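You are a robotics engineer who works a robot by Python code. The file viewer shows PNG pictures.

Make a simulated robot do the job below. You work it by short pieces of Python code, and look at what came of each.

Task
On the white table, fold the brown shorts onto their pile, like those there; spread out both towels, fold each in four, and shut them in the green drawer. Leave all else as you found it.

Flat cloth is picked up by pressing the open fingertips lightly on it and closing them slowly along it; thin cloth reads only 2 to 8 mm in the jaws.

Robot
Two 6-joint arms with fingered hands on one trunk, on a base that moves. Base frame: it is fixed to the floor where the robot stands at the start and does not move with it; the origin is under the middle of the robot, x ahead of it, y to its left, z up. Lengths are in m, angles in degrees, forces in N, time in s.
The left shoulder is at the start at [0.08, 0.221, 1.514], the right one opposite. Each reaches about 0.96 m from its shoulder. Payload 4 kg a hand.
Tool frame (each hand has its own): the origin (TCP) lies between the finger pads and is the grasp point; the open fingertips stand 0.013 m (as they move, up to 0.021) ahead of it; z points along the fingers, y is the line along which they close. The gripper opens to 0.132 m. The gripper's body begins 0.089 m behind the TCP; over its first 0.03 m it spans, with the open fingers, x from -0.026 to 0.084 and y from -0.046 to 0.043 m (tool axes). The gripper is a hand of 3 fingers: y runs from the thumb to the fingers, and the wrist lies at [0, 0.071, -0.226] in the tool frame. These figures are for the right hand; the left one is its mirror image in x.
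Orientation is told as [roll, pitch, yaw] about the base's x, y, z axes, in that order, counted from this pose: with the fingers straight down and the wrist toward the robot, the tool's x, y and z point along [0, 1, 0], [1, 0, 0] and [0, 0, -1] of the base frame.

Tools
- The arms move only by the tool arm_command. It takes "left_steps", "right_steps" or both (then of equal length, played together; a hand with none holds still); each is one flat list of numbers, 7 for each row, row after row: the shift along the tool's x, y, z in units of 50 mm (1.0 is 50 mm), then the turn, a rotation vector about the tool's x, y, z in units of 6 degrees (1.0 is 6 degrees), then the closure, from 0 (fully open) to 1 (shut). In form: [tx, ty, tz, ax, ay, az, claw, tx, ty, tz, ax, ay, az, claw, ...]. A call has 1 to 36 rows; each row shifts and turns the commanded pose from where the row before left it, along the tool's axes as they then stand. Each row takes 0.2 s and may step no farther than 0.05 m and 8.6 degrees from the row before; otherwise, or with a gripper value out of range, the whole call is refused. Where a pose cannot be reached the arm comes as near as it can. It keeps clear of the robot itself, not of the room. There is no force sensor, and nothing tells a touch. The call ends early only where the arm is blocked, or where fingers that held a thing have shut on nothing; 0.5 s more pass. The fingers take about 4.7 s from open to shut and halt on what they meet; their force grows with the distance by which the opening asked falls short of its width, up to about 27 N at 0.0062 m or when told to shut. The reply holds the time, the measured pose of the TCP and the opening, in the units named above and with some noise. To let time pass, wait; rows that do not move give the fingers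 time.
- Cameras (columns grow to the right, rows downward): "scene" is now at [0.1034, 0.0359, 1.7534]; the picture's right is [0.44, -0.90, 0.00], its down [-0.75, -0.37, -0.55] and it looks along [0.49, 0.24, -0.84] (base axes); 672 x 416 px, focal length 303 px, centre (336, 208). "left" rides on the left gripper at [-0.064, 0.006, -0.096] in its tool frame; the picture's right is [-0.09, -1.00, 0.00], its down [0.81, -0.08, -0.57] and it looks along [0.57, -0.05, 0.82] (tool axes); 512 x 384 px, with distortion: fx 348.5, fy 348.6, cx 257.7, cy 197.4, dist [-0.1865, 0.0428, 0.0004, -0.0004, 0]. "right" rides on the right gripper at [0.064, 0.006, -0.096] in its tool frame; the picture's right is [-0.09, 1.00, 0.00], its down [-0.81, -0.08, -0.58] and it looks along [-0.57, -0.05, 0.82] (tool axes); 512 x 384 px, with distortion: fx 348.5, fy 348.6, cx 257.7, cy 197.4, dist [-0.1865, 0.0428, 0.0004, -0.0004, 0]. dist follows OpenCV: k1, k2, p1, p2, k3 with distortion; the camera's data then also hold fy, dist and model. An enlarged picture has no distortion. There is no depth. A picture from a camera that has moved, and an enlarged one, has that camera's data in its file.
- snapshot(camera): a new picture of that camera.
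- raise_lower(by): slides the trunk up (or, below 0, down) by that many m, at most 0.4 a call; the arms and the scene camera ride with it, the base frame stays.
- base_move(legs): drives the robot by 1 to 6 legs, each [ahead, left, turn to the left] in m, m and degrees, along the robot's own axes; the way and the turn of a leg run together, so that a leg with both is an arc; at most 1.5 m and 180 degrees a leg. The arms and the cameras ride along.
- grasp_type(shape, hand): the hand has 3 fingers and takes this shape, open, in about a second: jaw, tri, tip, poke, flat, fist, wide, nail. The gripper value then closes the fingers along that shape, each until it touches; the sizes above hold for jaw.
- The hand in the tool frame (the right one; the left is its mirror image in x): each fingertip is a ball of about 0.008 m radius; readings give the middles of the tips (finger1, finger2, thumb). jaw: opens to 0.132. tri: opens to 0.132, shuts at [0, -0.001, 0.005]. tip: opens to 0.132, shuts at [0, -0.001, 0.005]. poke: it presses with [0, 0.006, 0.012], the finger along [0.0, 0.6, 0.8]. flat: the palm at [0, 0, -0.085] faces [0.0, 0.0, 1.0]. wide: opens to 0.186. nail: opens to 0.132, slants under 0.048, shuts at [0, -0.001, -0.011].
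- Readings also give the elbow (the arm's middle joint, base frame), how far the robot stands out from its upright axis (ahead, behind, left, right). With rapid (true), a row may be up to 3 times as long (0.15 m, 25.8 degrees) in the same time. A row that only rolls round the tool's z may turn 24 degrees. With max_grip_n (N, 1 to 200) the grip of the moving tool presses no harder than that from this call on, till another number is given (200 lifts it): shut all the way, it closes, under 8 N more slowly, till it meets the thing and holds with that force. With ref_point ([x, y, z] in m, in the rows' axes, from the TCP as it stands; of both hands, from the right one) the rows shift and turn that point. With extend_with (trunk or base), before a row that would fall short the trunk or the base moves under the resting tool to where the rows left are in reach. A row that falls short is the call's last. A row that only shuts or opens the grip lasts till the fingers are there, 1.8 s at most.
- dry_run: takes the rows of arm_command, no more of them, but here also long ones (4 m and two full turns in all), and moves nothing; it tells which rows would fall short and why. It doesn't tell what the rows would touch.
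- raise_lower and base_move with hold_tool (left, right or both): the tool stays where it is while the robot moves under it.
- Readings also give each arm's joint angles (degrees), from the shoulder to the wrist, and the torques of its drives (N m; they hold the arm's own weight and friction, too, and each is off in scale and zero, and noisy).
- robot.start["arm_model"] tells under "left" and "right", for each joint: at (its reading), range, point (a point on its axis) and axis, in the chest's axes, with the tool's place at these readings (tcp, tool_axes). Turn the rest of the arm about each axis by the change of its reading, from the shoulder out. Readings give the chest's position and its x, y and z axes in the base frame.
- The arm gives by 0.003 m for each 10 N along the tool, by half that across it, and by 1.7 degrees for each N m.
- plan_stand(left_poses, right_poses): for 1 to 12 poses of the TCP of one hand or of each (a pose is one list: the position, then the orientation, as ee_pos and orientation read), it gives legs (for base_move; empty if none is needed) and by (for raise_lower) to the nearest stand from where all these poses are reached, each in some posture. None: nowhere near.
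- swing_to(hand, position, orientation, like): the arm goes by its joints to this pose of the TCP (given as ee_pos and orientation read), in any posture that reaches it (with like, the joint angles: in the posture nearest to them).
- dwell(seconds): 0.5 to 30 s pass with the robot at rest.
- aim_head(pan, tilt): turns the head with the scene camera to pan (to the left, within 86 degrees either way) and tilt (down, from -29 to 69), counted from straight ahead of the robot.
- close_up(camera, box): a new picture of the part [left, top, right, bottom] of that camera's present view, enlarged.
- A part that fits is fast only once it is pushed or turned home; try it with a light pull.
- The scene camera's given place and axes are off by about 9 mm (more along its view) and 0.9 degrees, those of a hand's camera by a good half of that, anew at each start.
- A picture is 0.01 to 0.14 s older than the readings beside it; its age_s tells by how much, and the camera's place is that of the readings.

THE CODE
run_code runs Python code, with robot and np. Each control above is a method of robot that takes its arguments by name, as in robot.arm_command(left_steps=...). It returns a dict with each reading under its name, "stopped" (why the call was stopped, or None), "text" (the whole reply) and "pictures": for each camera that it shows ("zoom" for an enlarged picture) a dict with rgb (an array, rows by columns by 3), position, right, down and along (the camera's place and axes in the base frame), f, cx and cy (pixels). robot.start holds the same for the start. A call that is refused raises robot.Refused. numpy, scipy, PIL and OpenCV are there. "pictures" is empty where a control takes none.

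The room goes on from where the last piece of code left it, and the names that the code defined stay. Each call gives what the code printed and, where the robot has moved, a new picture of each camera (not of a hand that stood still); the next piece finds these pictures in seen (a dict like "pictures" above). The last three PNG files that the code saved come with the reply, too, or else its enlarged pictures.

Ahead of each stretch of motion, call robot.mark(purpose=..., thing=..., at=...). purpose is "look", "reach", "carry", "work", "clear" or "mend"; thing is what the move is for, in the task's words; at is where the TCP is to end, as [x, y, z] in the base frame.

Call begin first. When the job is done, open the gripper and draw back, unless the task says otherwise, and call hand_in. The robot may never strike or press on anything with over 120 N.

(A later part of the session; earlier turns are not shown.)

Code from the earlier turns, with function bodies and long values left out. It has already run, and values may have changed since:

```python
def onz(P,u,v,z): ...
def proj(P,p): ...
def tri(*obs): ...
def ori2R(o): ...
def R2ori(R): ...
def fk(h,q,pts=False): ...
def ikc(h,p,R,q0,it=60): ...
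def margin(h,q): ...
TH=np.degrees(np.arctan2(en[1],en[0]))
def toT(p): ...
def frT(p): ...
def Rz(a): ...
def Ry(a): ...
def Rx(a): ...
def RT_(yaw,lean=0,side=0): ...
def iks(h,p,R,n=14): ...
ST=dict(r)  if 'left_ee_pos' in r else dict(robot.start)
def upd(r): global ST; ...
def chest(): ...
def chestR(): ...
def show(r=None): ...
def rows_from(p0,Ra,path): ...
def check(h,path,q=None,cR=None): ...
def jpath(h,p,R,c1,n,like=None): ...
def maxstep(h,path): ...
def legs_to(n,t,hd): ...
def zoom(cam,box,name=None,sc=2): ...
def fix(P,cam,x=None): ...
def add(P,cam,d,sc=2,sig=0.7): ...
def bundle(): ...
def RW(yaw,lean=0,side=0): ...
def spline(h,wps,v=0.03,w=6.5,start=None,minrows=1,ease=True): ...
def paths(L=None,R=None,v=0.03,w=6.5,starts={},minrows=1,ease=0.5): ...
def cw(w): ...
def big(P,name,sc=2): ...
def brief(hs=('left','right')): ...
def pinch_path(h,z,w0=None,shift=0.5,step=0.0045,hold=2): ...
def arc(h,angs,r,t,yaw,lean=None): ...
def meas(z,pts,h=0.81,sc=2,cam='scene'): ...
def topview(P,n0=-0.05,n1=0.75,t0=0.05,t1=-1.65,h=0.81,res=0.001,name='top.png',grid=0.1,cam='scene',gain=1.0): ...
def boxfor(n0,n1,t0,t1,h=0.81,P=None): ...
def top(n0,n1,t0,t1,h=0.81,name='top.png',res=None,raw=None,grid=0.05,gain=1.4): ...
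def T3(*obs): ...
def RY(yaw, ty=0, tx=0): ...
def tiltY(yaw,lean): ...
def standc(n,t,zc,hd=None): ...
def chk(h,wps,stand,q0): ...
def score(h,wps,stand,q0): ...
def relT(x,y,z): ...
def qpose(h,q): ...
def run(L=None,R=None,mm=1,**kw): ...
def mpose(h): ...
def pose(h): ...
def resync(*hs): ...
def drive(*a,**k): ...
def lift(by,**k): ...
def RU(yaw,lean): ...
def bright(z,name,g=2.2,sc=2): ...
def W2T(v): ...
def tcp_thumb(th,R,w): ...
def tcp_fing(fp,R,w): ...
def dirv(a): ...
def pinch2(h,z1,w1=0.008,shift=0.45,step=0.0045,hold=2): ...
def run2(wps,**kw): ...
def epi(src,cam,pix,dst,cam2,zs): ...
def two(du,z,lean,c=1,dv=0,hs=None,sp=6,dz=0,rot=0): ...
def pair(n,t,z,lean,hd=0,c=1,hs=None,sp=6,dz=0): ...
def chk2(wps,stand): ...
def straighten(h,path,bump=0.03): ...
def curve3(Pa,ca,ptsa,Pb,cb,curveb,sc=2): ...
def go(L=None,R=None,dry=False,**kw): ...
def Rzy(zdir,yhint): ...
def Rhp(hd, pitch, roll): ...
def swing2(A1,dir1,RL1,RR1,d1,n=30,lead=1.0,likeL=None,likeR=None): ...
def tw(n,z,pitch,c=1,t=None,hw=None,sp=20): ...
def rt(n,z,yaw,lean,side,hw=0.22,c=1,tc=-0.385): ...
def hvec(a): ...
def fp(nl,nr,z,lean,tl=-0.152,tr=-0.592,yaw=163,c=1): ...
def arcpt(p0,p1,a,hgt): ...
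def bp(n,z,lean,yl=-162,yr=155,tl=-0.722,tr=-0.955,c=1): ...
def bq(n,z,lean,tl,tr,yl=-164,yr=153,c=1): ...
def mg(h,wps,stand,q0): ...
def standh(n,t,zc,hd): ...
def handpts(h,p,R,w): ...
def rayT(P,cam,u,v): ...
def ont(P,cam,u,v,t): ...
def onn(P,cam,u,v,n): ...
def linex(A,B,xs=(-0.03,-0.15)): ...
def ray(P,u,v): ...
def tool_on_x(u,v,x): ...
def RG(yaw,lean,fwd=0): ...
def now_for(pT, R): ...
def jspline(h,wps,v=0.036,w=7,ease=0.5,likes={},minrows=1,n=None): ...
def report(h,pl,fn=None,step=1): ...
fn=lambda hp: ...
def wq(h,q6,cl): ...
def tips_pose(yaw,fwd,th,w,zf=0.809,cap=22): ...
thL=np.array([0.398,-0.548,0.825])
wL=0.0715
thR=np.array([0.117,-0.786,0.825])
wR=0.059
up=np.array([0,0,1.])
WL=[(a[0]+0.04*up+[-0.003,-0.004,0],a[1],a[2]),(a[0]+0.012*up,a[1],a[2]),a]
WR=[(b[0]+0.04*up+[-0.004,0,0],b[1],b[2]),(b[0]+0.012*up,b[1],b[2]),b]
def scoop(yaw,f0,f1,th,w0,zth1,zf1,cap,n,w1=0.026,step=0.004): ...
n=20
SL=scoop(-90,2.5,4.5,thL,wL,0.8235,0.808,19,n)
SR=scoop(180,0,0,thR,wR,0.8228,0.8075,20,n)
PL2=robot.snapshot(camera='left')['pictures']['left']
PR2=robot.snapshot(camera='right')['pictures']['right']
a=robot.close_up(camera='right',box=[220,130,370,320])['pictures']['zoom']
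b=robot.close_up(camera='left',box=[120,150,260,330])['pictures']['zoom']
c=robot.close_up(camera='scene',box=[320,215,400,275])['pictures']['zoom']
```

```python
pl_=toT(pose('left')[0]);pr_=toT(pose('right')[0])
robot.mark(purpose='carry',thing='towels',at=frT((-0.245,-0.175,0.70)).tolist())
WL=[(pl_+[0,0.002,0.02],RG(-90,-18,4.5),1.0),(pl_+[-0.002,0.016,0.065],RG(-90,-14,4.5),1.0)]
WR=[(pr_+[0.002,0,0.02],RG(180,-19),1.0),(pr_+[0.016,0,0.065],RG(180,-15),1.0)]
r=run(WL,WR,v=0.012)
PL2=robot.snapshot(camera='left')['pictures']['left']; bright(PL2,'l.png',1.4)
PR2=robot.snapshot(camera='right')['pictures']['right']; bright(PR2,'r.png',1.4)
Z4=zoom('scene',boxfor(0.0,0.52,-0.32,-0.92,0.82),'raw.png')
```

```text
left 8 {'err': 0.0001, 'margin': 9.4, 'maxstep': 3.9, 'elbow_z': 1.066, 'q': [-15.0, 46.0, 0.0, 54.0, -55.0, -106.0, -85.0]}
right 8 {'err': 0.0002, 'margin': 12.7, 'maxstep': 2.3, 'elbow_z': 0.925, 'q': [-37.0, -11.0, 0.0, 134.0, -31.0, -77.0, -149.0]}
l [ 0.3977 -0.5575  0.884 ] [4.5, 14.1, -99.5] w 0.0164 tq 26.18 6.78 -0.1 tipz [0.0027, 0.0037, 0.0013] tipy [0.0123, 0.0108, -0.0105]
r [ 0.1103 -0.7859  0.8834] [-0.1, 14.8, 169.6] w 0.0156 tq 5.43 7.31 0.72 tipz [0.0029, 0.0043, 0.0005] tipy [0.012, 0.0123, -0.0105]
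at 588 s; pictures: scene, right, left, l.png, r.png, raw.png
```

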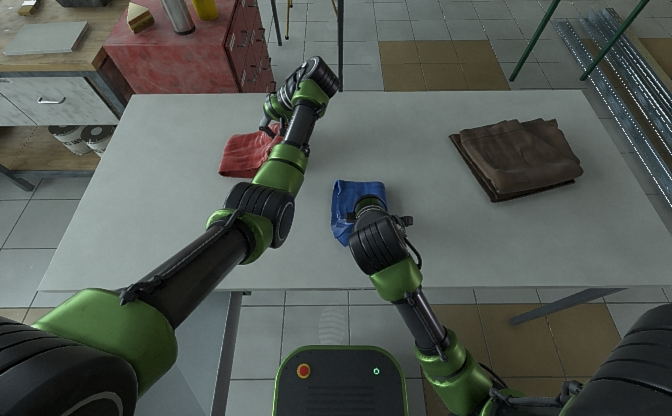

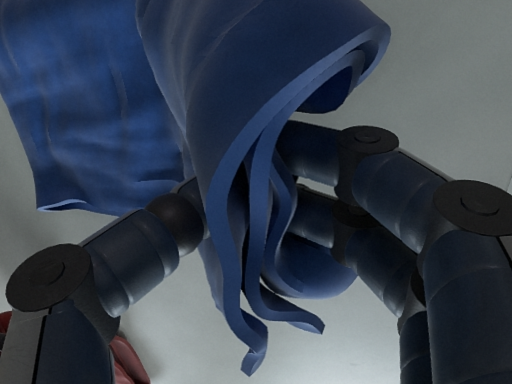

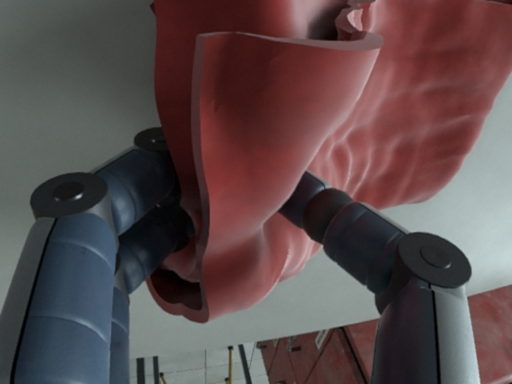

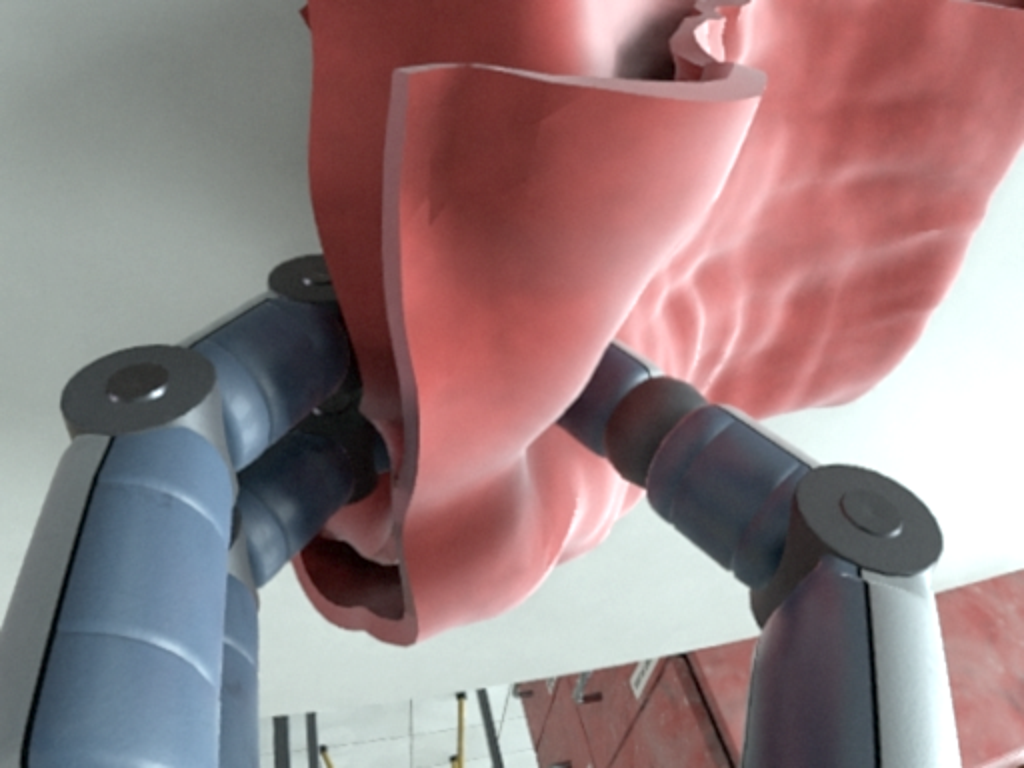

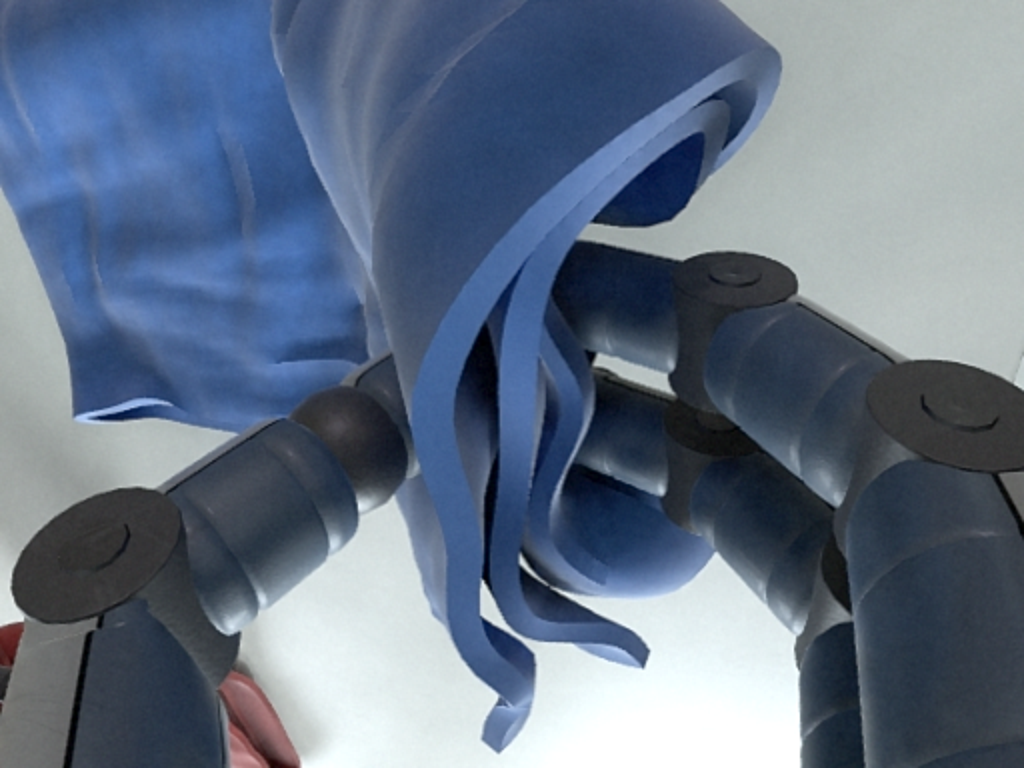

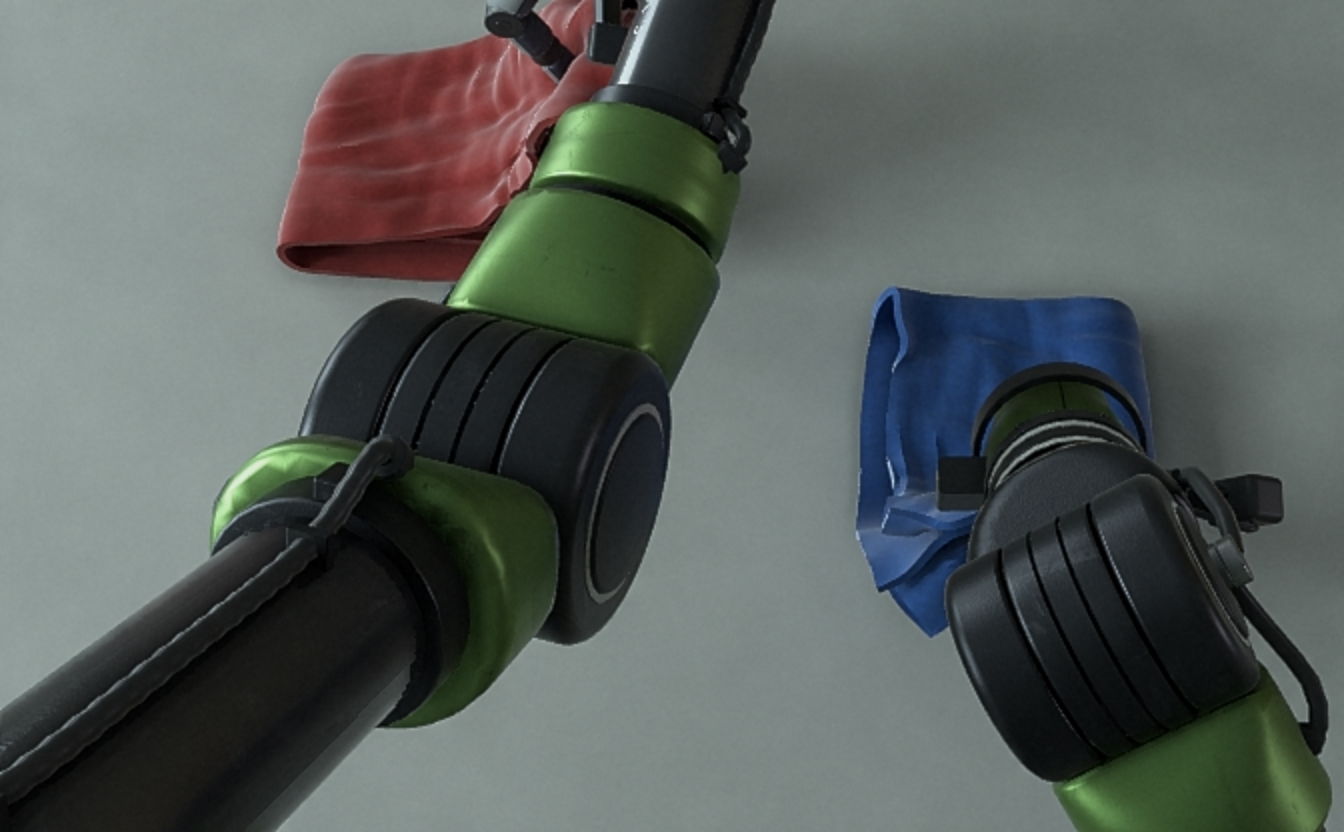

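```python
Q=fix(PL2,'left')
for pt in [(0.32,-0.585,0.806),(0.36,-0.585,0.806),(0.40,-0.585,0.806),(0.44,-0.585,0.806),(0.47,-0.585,0.806),(0.47,-0.55,0.806),(0.47,-0.50,0.806)]:
    print(pt,np.round(2*proj(Q,frT(pt))),np.round(2*proj(fix(Z4,'scene'),frT(pt))),np.round(2*proj(fix(PR2,'right'),frT(pt))))
a=robot.close_up(camera='right',box=[0,290,170,384])['pictures']['zoom'];bright(a,'r.png',1.4)
```

```text
(0.32, -0.585, 0.806) [ 333. -161.] [650. 277.] [199. 587.]
(0.36, -0.585, 0.806) [331.  31.] [655. 221.] [142. 573.]
(0.4, -0.585, 0.806) [334. 191.] [660. 167.] [ 90. 560.]
(0.44, -0.585, 0.806) [339. 321.] [664. 116.] [ 44. 547.]
(0.47, -0.585, 0.806) [343. 400.] [668.  79.] [ 12. 539.]
(0.47, -0.55, 0.806) [452. 393.] [611.  79.] [ 39. 577.]
(0.47, -0.5, 0.806) [596. 383.] [530.  80.] [ 75. 625.]
at 588 s; pictures: r.png
```

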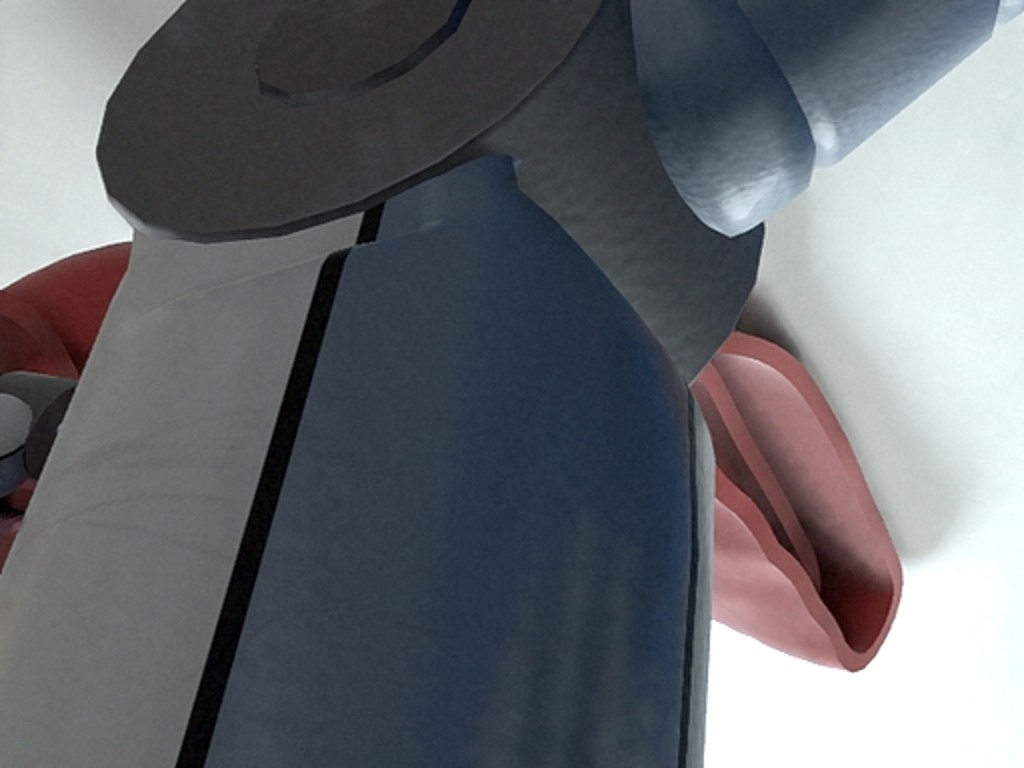

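```python
WL=[((0.394,-0.52,0.945),RG(-93,-11,5),1.0),((0.388,-0.475,1.0),RG(-100,-7,6),1.0),((0.375,-0.455,1.05),RG(-118,-4,5),1.0)]
WR=[((0.16,-0.788,0.945),RG(180,-12),1.0),((0.225,-0.795,1.0),RG(179,-7),1.0),((0.30,-0.812,1.05),RG(177,-2),1.0)]
pl,pr=paths(WL,WR,v=0.022);print(len(pl),check('left',pl),check('right',pr))
r=run(WL,WR,v=0.022,mm=2)
Z4=zoom('scene',boxfor(0.1,0.55,-0.25,-0.98,0.95),'raw.png')
PL2=robot.snapshot(camera='left')['pictures']['left']; bright(PL2,'l.png',1.4)
PR2=robot.snapshot(camera='right')['pictures']['right']; bright(PR2,'r.png',1.4)
```

```text
15 {'err': np.float64(0.0001), 'margin': np.float64(7.8), 'maxstep': np.float64(4.6), 'elbow_z': np.float64(1.05), 'q': [-2.0, 43.0, 0.0, 93.0, -40.0, -103.0, -135.0]} {'err': np.float64(0.0), 'margin': np.float64(4.1), 'maxstep': np.float64(4.2), 'elbow_z': np.float64(0.924), 'q': [-18.0, 36.0, 0.0, 109.0, -14.0, -104.0, -168.0]}
left 15 {'err': 0.0001, 'margin': 7.8, 'maxstep': 4.6, 'elbow_z': 1.05, 'q': [-2.0, 43.0, 0.0, 93.0, -40.0, -103.0, -135.0]}
right 15 {'err': 0.0, 'margin': 4.1, 'maxstep': 4.2, 'elbow_z': 0.924, 'q': [-18.0, 36.0, 0.0, 109.0, -14.0, -104.0, -168.0]}
l [ 0.3747 -0.4535  1.0489] [4.5, 6.2, -128.0] w 0.0152 tq 25.45 5.31 0.45 tipz [0.0038, 0.0037, 0.0011] tipy [0.0125, 0.0108, -0.01]
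r [ 0.2997 -0.8114  1.0499] [0.1, 2.1, 166.5] w 0.0154 tq 19.16 6.38 0.62 tipz [0.0039, 0.0043, 0.0007] tipy [0.0124, 0.0123, -0.0098]
at 593 s; pictures: scene, right, left, raw.png, l.png, r.png
```

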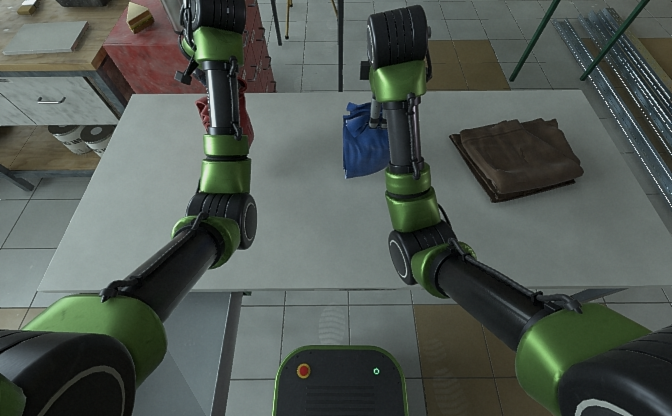

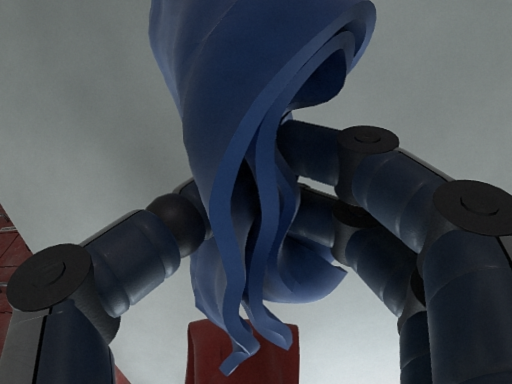

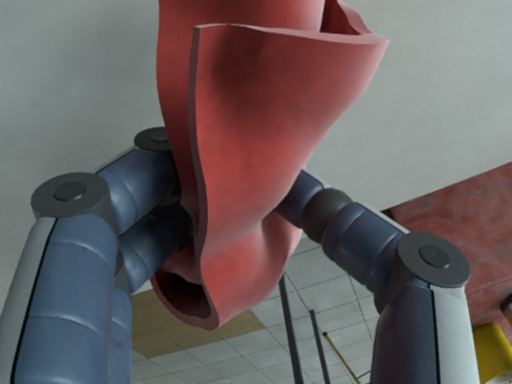

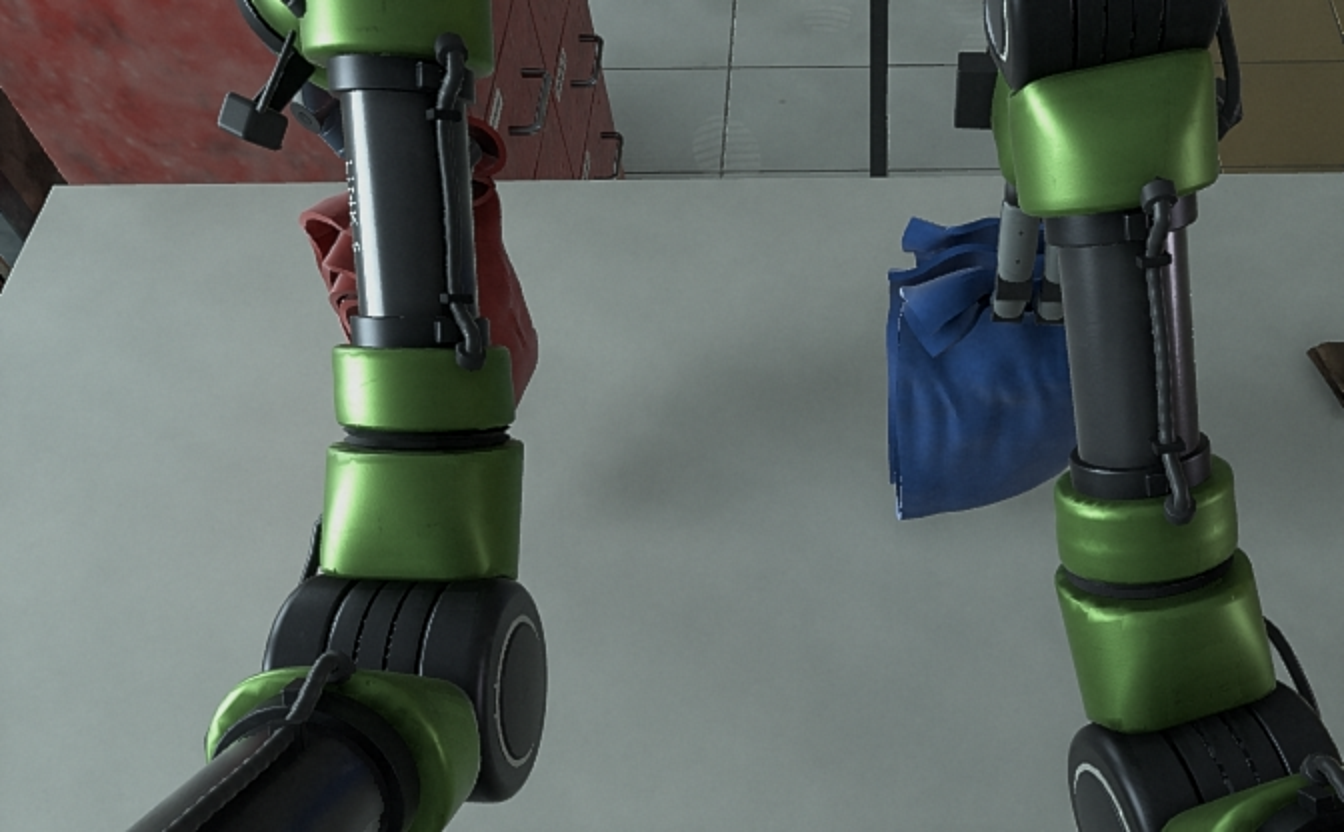

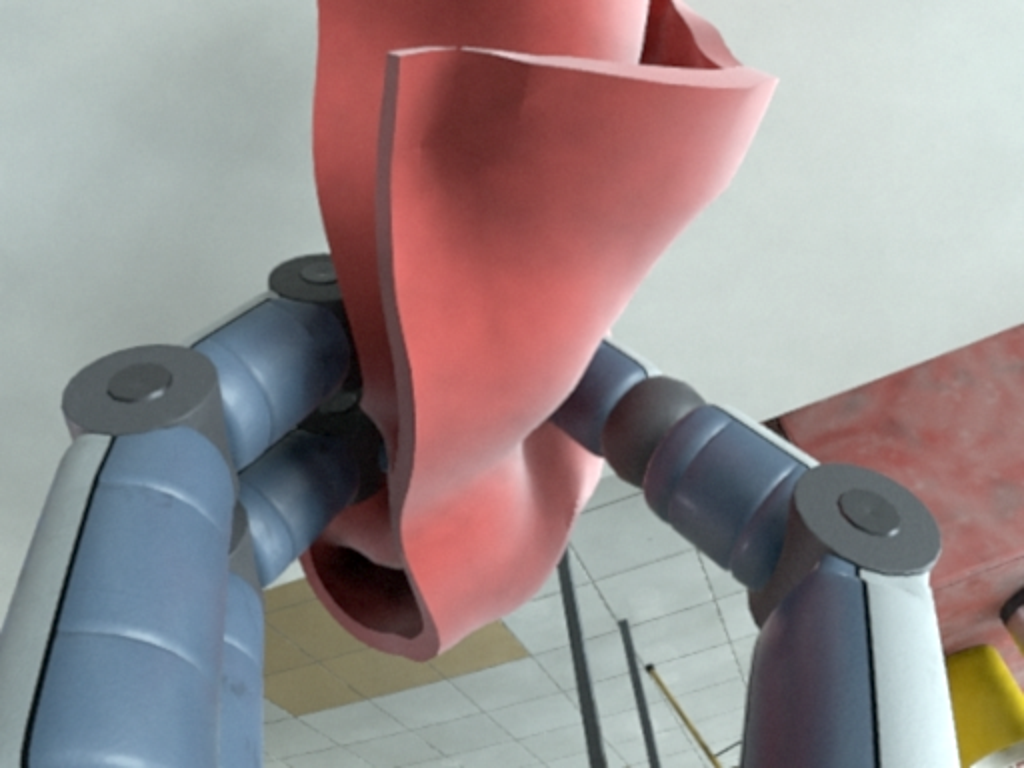

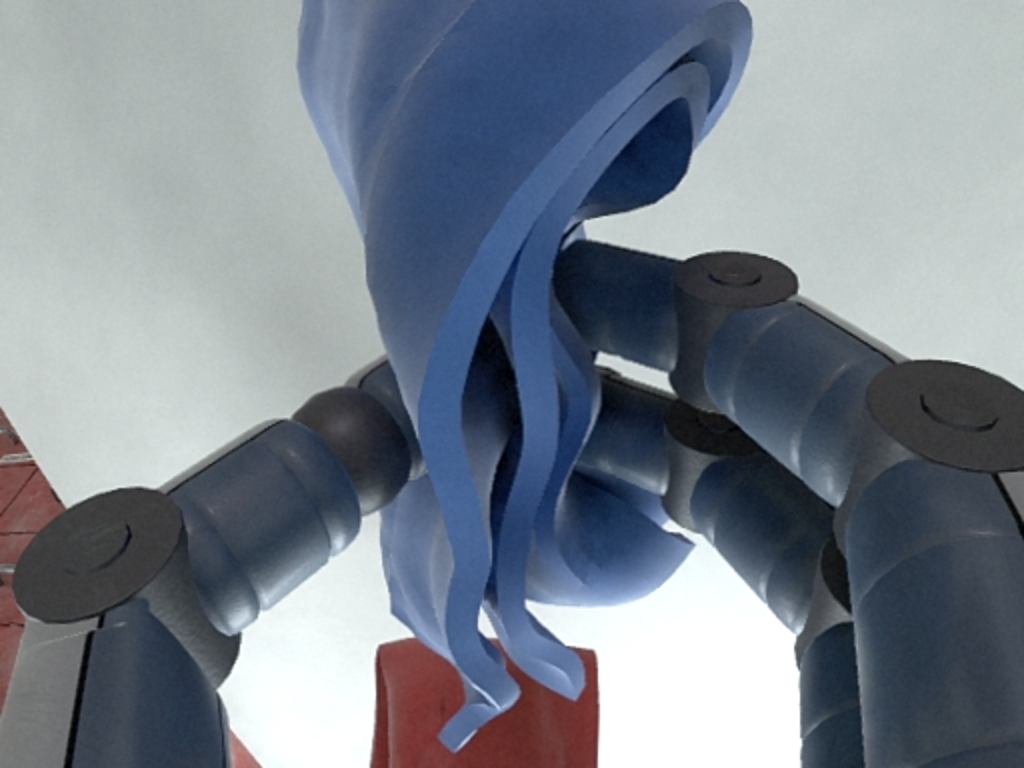

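```python
for u,v in[(380,645),(596,650),(490,640)]:
    print('red tail',[np.round(ont(PR2,'right',u,v,t),3) for t in(-0.42,-0.45,-0.48)])
print('blue tail',[np.round(onn(Z4,'scene',900,518,n),3) for n in(0.27,0.30,0.33)],[np.round(onn(Z4,'scene',1060,475,n),3) for n in(0.30,0.33)])
T3((Z4,'scene',893,483),(PR2,'right',392,610))
```

```text
red tail [array([ 0.475, -0.42 ,  0.822]), array([ 0.463, -0.45 ,  0.843]), array([ 0.45 , -0.48 ,  0.864])]
red tail [array([ 0.304, -0.42 ,  0.836]), array([ 0.303, -0.45 ,  0.856]), array([ 0.302, -0.48 ,  0.877])]
red tail [array([ 0.386, -0.42 ,  0.821]), array([ 0.38 , -0.45 ,  0.843]), array([ 0.373, -0.48 ,  0.864])]
blue tail [array([ 0.27 , -0.745,  0.873]), array([ 0.3  , -0.746,  0.831]), array([ 0.33 , -0.747,  0.789])] [array([ 0.3  , -0.853,  0.88 ]), array([ 0.33 , -0.861,  0.841])]
[ 0.2983 -0.7282  0.9823] [0.0664 0.0664]
at 593 s; pictures: none, as the robot has not moved
```

```python
a,l,dh=legs_to(-0.685,-0.27,TH);print(a,l,dh)
robot.mark(purpose='carry',thing='towels',at=frT((-0.06,-0.355,1.05)).tolist())
r=upd(robot.base_move(legs=[[-0.25,0.035,0.0],[float(a+0.25),float(l-0.035),float(dh)]]));resync();show()
Z5=zoom('scene',boxfor(-0.36,0.10,0.12,-0.55,0.80),'raw.png')
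PL2=robot.snapshot(camera='left')['pictures']['left']; bright(PL2,'l.png',1.4)
PR2=robot.snapshot(camera='right')['pictures']['right']; bright(PR2,'r.png',1.4)
```

```text
-0.3731772322826739 0.45447339976507933 0.4377353229304788
t 597.4 stopped None base [0.0481, 0.552, -10.2] baseT [-0.6893 -0.2735] chest z 1.3006
  left T [-0.0041  0.008   1.049 ] ori [4.5, 6.2, -127.4] w 0.0152 q [-2.1, 42.2, 0.0, 93.6, -40.3, -103.9, -135.2]
     tips [[-0.0124, 0.0125, 0.0038], [0.0124, 0.0108, 0.0037], [-0.0002, -0.01, 0.0011]] tq [1.17, 23.77, 0.05, 5.79, -0.42, 0.43, -0.17]
  right T [-0.0757 -0.3499  1.0491] ori [0.1, 2.0, 167.1] w 0.0154 q [-17.8, 35.2, 0.0, 109.8, -14.2, -104.2, -168.1]
     tips [[0.0116, 0.0124, 0.0039], [-0.0119, 0.0123, 0.0043], [-0.0003, -0.0098, 0.0007]] tq [-0.92, 20.2, -0.08, 6.25, -0.16, 0.48, 0.08]
at 598 s; pictures: scene, right, left, raw.png, l.png, r.png
```

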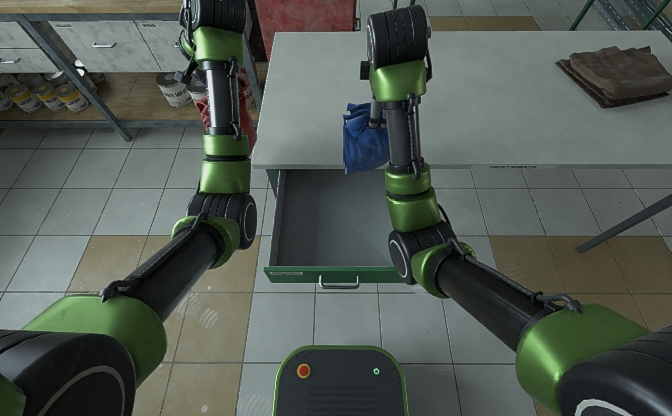

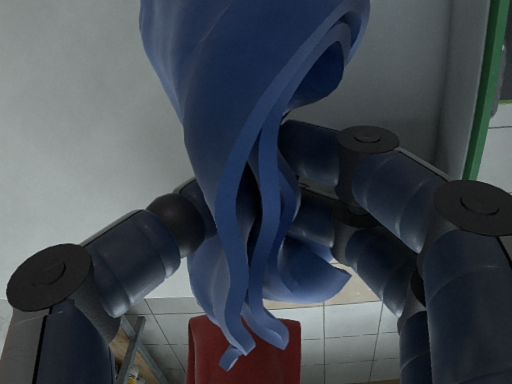

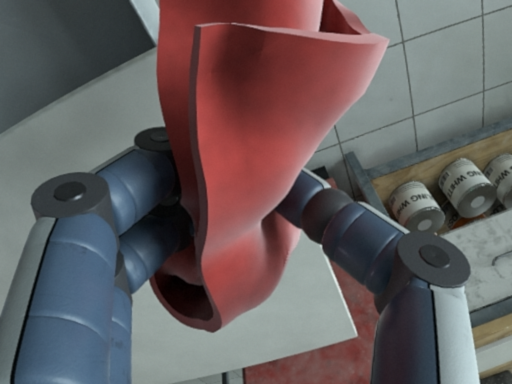

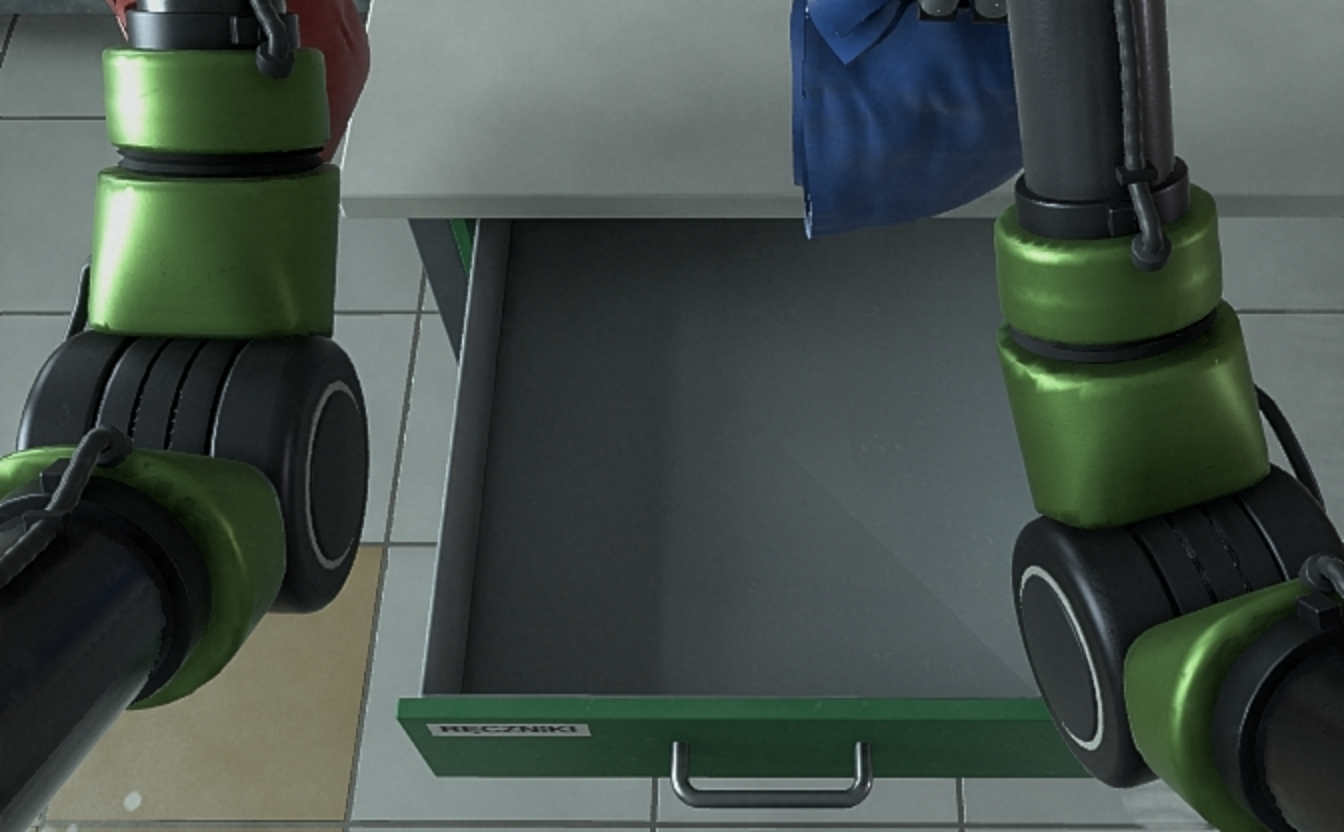

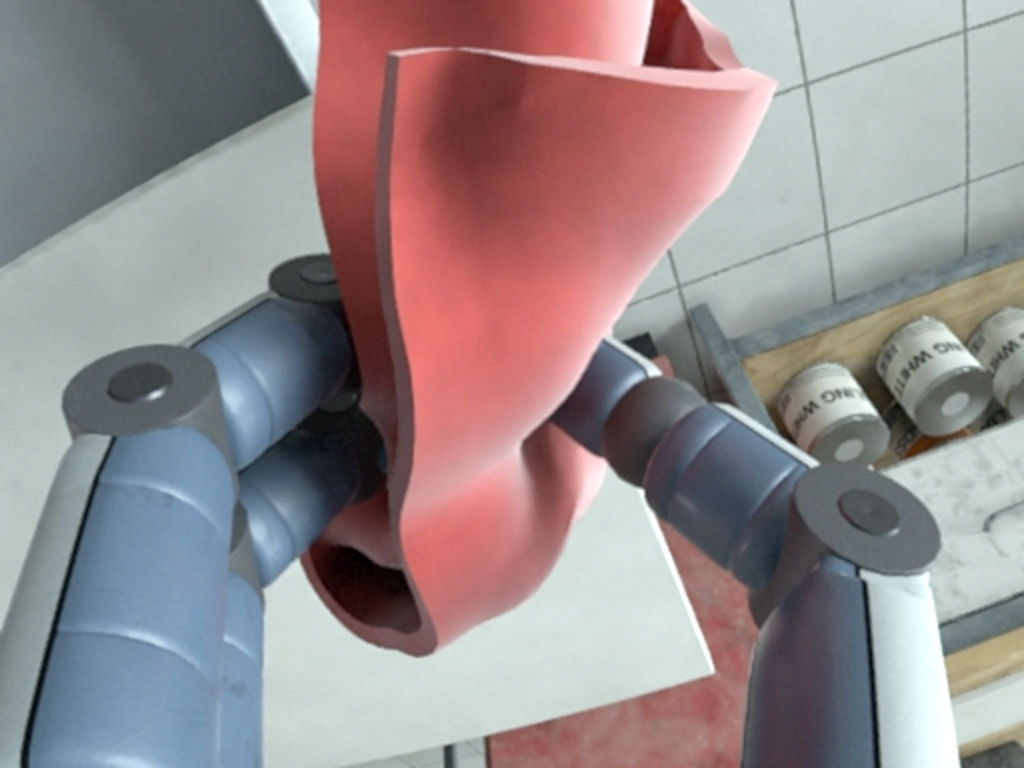

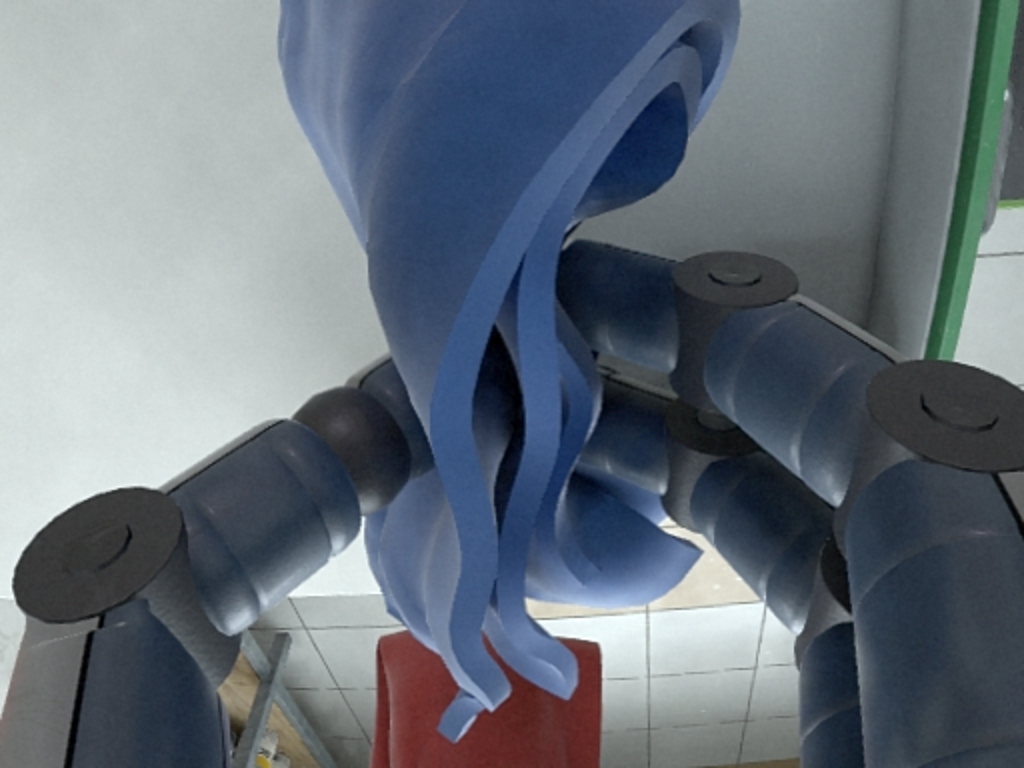

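```python
print('edge');meas(Z5,[(500,196),(700,196),(1300,198)],h=0.8015)
print('front');meas(Z5,[(401,699),(398,718),(1030,700),(1030,720)],h=0.775)
print('left wall');meas(Z5,[(478,222),(423,692)],h=0.7605);meas(Z5,[(511,222),(463,692)],h=0.675)
print('handle');meas(Z5,[(679,743),(863,743)],h=0.730)
for u,v in[(808,238),(900,222),(1020,170),(797,183)]: print((u,v),[np.round(onn(Z5,'scene',u,v,n),3).tolist() for n in(-0.10,-0.075,-0.05,-0.025)])
for u,v in[(388,610),(365,520),(280,20)]: print('R',(u,v),[np.round(toT(onz(fix(PR2,'right'),u/2,v/2,z)),3).tolist() for z in(1.0,0.95,0.9,0.84)])
Z6=zoom('scene',[325,90,425,185],'raw.png')
```

```text
edge
(500, 196) [-0.0065 -0.0967  0.8015]
(700, 196) [-0.0058 -0.2206  0.8015]
(1300, 198) [-0.0053 -0.5903  0.8015]
front
(401, 699) [-0.3208 -0.0706  0.775 ]
(398, 718) [-0.3312 -0.0704  0.775 ]
(1030, 700) [-0.3186 -0.4028  0.775 ]
(1030, 720) [-0.3294 -0.402   0.775 ]
left wall
(478, 222) [ 0.0045 -0.075   0.7605]
(423, 692) [-0.3118 -0.0782  0.7605]
(511, 222) [ 0.0694 -0.0775  0.675 ]
(463, 692) [-0.282  -0.0814  0.675 ]
handle
(679, 743) [-0.3293 -0.2157  0.73  ]
(863, 743) [-0.3284 -0.3171  0.73  ]
(808, 238) [[-0.1, -0.285, 0.886], [-0.075, -0.286, 0.852], [-0.05, -0.287, 0.818], [-0.025, -0.288, 0.785]]
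(900, 222) [[-0.1, -0.333, 0.9], [-0.075, -0.336, 0.867], [-0.05, -0.34, 0.834], [-0.025, -0.343, 0.801]]
(1020, 170) [[-0.1, -0.39, 0.943], [-0.075, -0.396, 0.913], [-0.05, -0.403, 0.882], [-0.025, -0.409, 0.851]]
(797, 183) [[-0.1, -0.278, 0.932], [-0.075, -0.279, 0.901], [-0.05, -0.279, 0.87], [-0.025, -0.28, 0.839]]
R (388, 610) [[-0.015, -0.226, 1.0], [0.011, -0.162, 0.95], [0.036, -0.098, 0.9], [0.067, -0.022, 0.84]]
R (365, 520) [[-0.018, -0.269, 1.0], [0.006, -0.22, 0.95], [0.03, -0.171, 0.9], [0.058, -0.112, 0.84]]
R (280, 20) [[-0.035, -0.402, 1.0], [-0.017, -0.4, 0.95], [0.002, -0.398, 0.9], [0.024, -0.396, 0.84]]
at 601 s; pictures: raw.png
```

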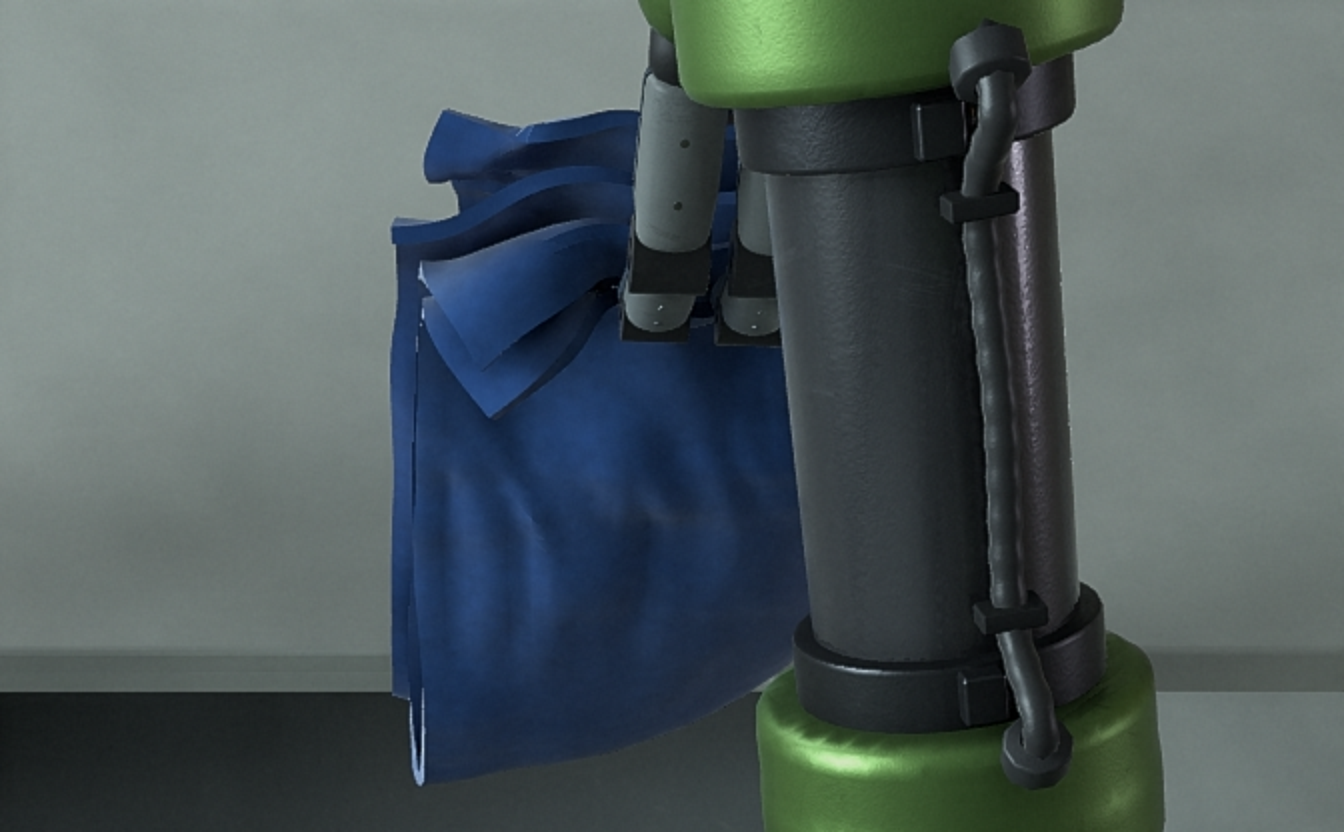

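```python
tb=-0.363
WR=[((-0.080,-0.357,0.99),RG(177,-2),1.0),((-0.056,tb,0.925),RG(177.5,-4),1.0),((-0.058,tb,0.888),RG(178,-6),1.0),((-0.092,tb,0.866),RG(179,-9),1.0),((-0.135,tb,0.838),RG(180,-12),1.0),((-0.176,tb,0.805),RG(180,-14),1.0)]
pl,pr=paths(None,WR,v=0.02);print(len(pr),check('right',pr))
robot.mark(purpose='carry',thing='blue towel',at=frT((-0.232,tb,0.70)).tolist())
r=run(None,WR,v=0.02,mm=2)
Z6=zoom('scene',boxfor(-0.34,0.04,-0.15,-0.50,0.72),'raw.png')
PR2=robot.snapshot(camera='right')['pictures']['right']; bright(PR2,'r.png',1.4)
```

```text
20 {'err': np.float64(0.0002), 'margin': np.float64(4.2), 'maxstep': np.float64(3.9), 'elbow_z': np.float64(0.923), 'q': [-23.0, -5.0, 0.0, 116.0, -21.0, -60.0, -155.0]}
right 20 {'err': 0.0002, 'margin': 4.2, 'maxstep': 3.9, 'elbow_z': 0.923, 'q': [-23.0, -5.0, 0.0, 116.0, -21.0, -60.0, -155.0]}
r [-0.1762 -0.3614  0.8053] [0.1, 14.0, 169.6] w 0.0148 tq 7.82 8.39 0.76 tipz [0.0039, 0.0043, 0.0011] tipy [0.0124, 0.0123, -0.0113]
at 606 s; pictures: scene, right, raw.png, r.png
```

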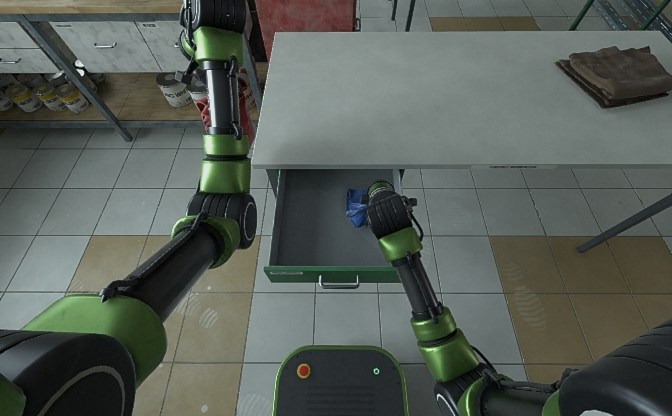

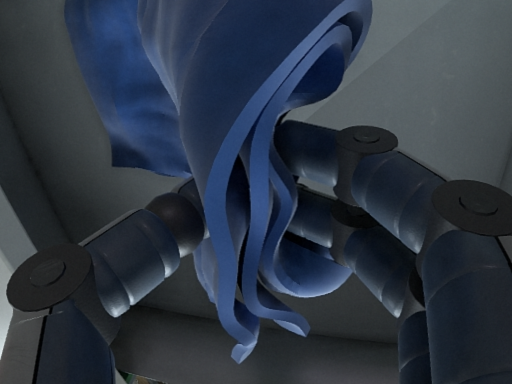

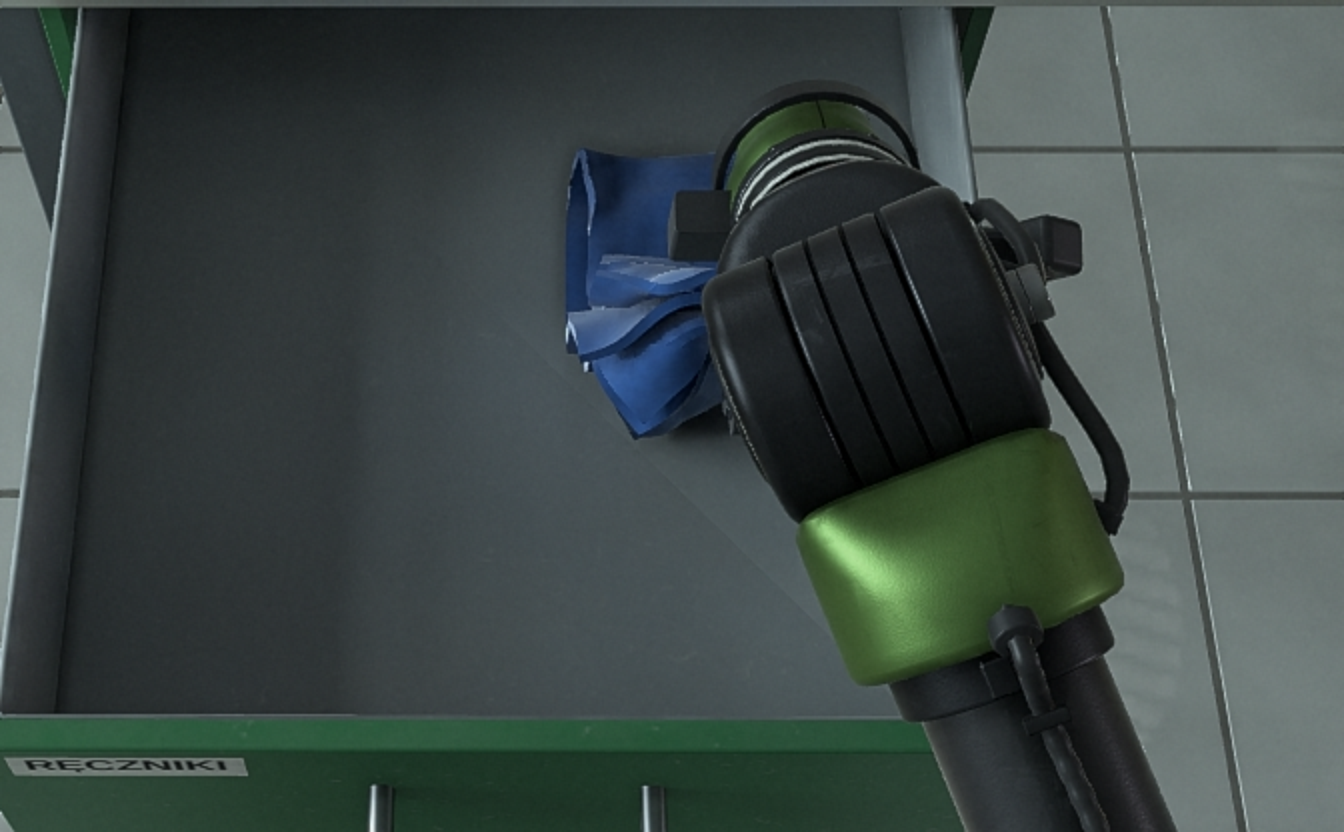

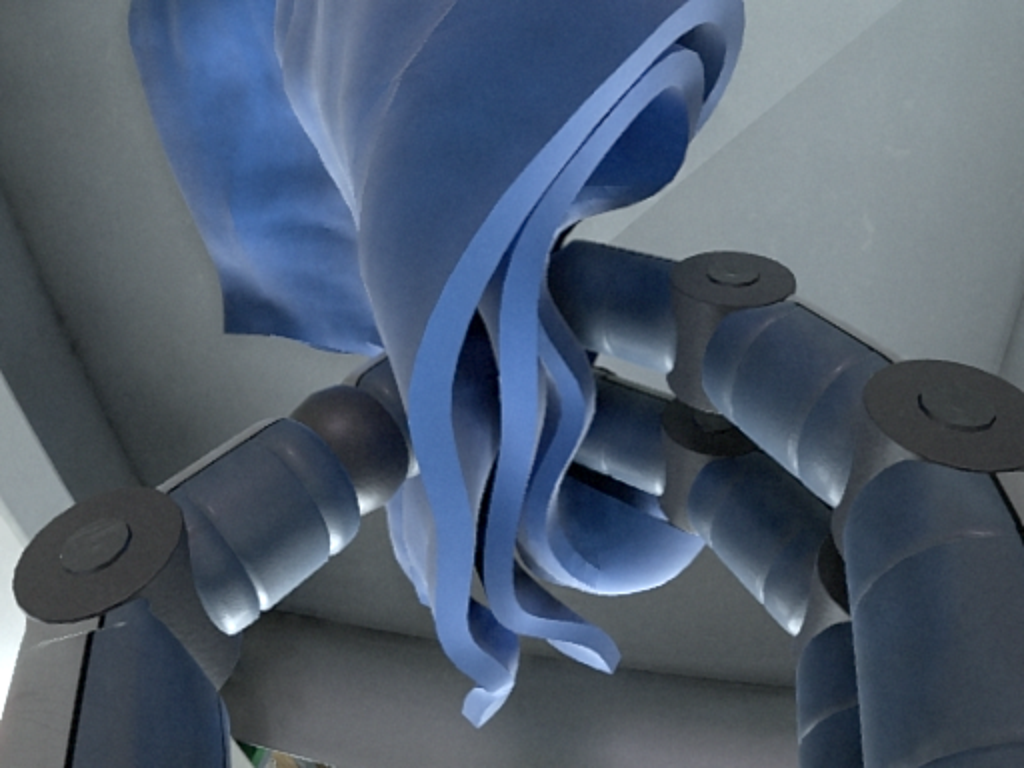

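```python
T3((Z6,'scene',582,150),(PR2,'right',224,333))
meas(PR2,[(180,180),(135,40)],h=0.695,cam='right');meas(Z6,[(700,155)],h=0.695)
print('front inner');meas(Z6,[(300,718),(900,720)],h=0.775);meas(PR2,[(1018,330),(1003,372)],h=0.675,cam='right')
print('back');meas(PR2,[(5,215),(130,470)],h=0.675,cam='right')
print('right wall');meas(Z6,[(953,10),(972,190)],h=0.7605);meas(Z6,[(900,10),(908,130)],h=0.675)
print('left foot',linex((Z6,'scene',(128,10),(57,710)),(PR2,'right',(275,610),(790,686))))
```

```text
[-0.0192 -0.2955  0.6926] [0.001 0.001]
(180, 180) [-0.0235 -0.3613  0.695 ]
(135, 40) [-0.0219 -0.4113  0.695 ]
(700, 155) [-0.0242 -0.3485  0.695 ]
front inner
(300, 718) [-0.3188 -0.1893  0.775 ]
(900, 720) [-0.3177 -0.4026  0.775 ]
(1018, 330) [-0.3144 -0.3031  0.675 ]
(1003, 372) [-0.314 -0.286  0.675]
back
(5, 215) [ 0.1087 -0.3464  0.675 ]
(130, 470) [ 0.1051 -0.1883  0.675 ]
right wall
(953, 10) [ 0.0085 -0.4546  0.7605]
(972, 190) [-0.0844 -0.4537  0.7605]
(900, 10) [ 0.0738 -0.4502  0.675 ]
(908, 130) [ 0.0038 -0.4482  0.675 ]
left foot [array([-0.03  , -0.078 ,  0.6747]), array([-0.15  , -0.0795,  0.6748])]
at 606 s; pictures: none, as the robot has not moved
```

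```python
WR=[((-0.208,tb,0.770),RG(180,-15),1.0),((-0.225,tb,0.735),RG(180,-15),1.0),((-0.223,tb,0.698),RG(180,-15),1.0)]
r=run(None,WR,v=0.016,mm=2)
Z6=zoom('scene',boxfor(-0.34,0.04,-0.15,-0.50,0.72),'raw.png')
PR2=robot.snapshot(camera='right')['pictures']['right']; bright(PR2,'r.png',1.4)
```

```text
right 10 {'err': 0.0001, 'margin': 17.5, 'maxstep': 2.2, 'elbow_z': 0.924, 'q': [-26.0, -14.0, 0.0, 105.0, -32.0, -44.0, -140.0]}
r [-0.2233 -0.3619  0.6986] [0.1, 15.0, 169.6] w 0.0148 tq 5.49 7.33 0.68 tipz [0.0039, 0.0043, 0.0011] tipy [0.0124, 0.0123, -0.0113]
at 610 s; pictures: scene, right, raw.png, r.png
```

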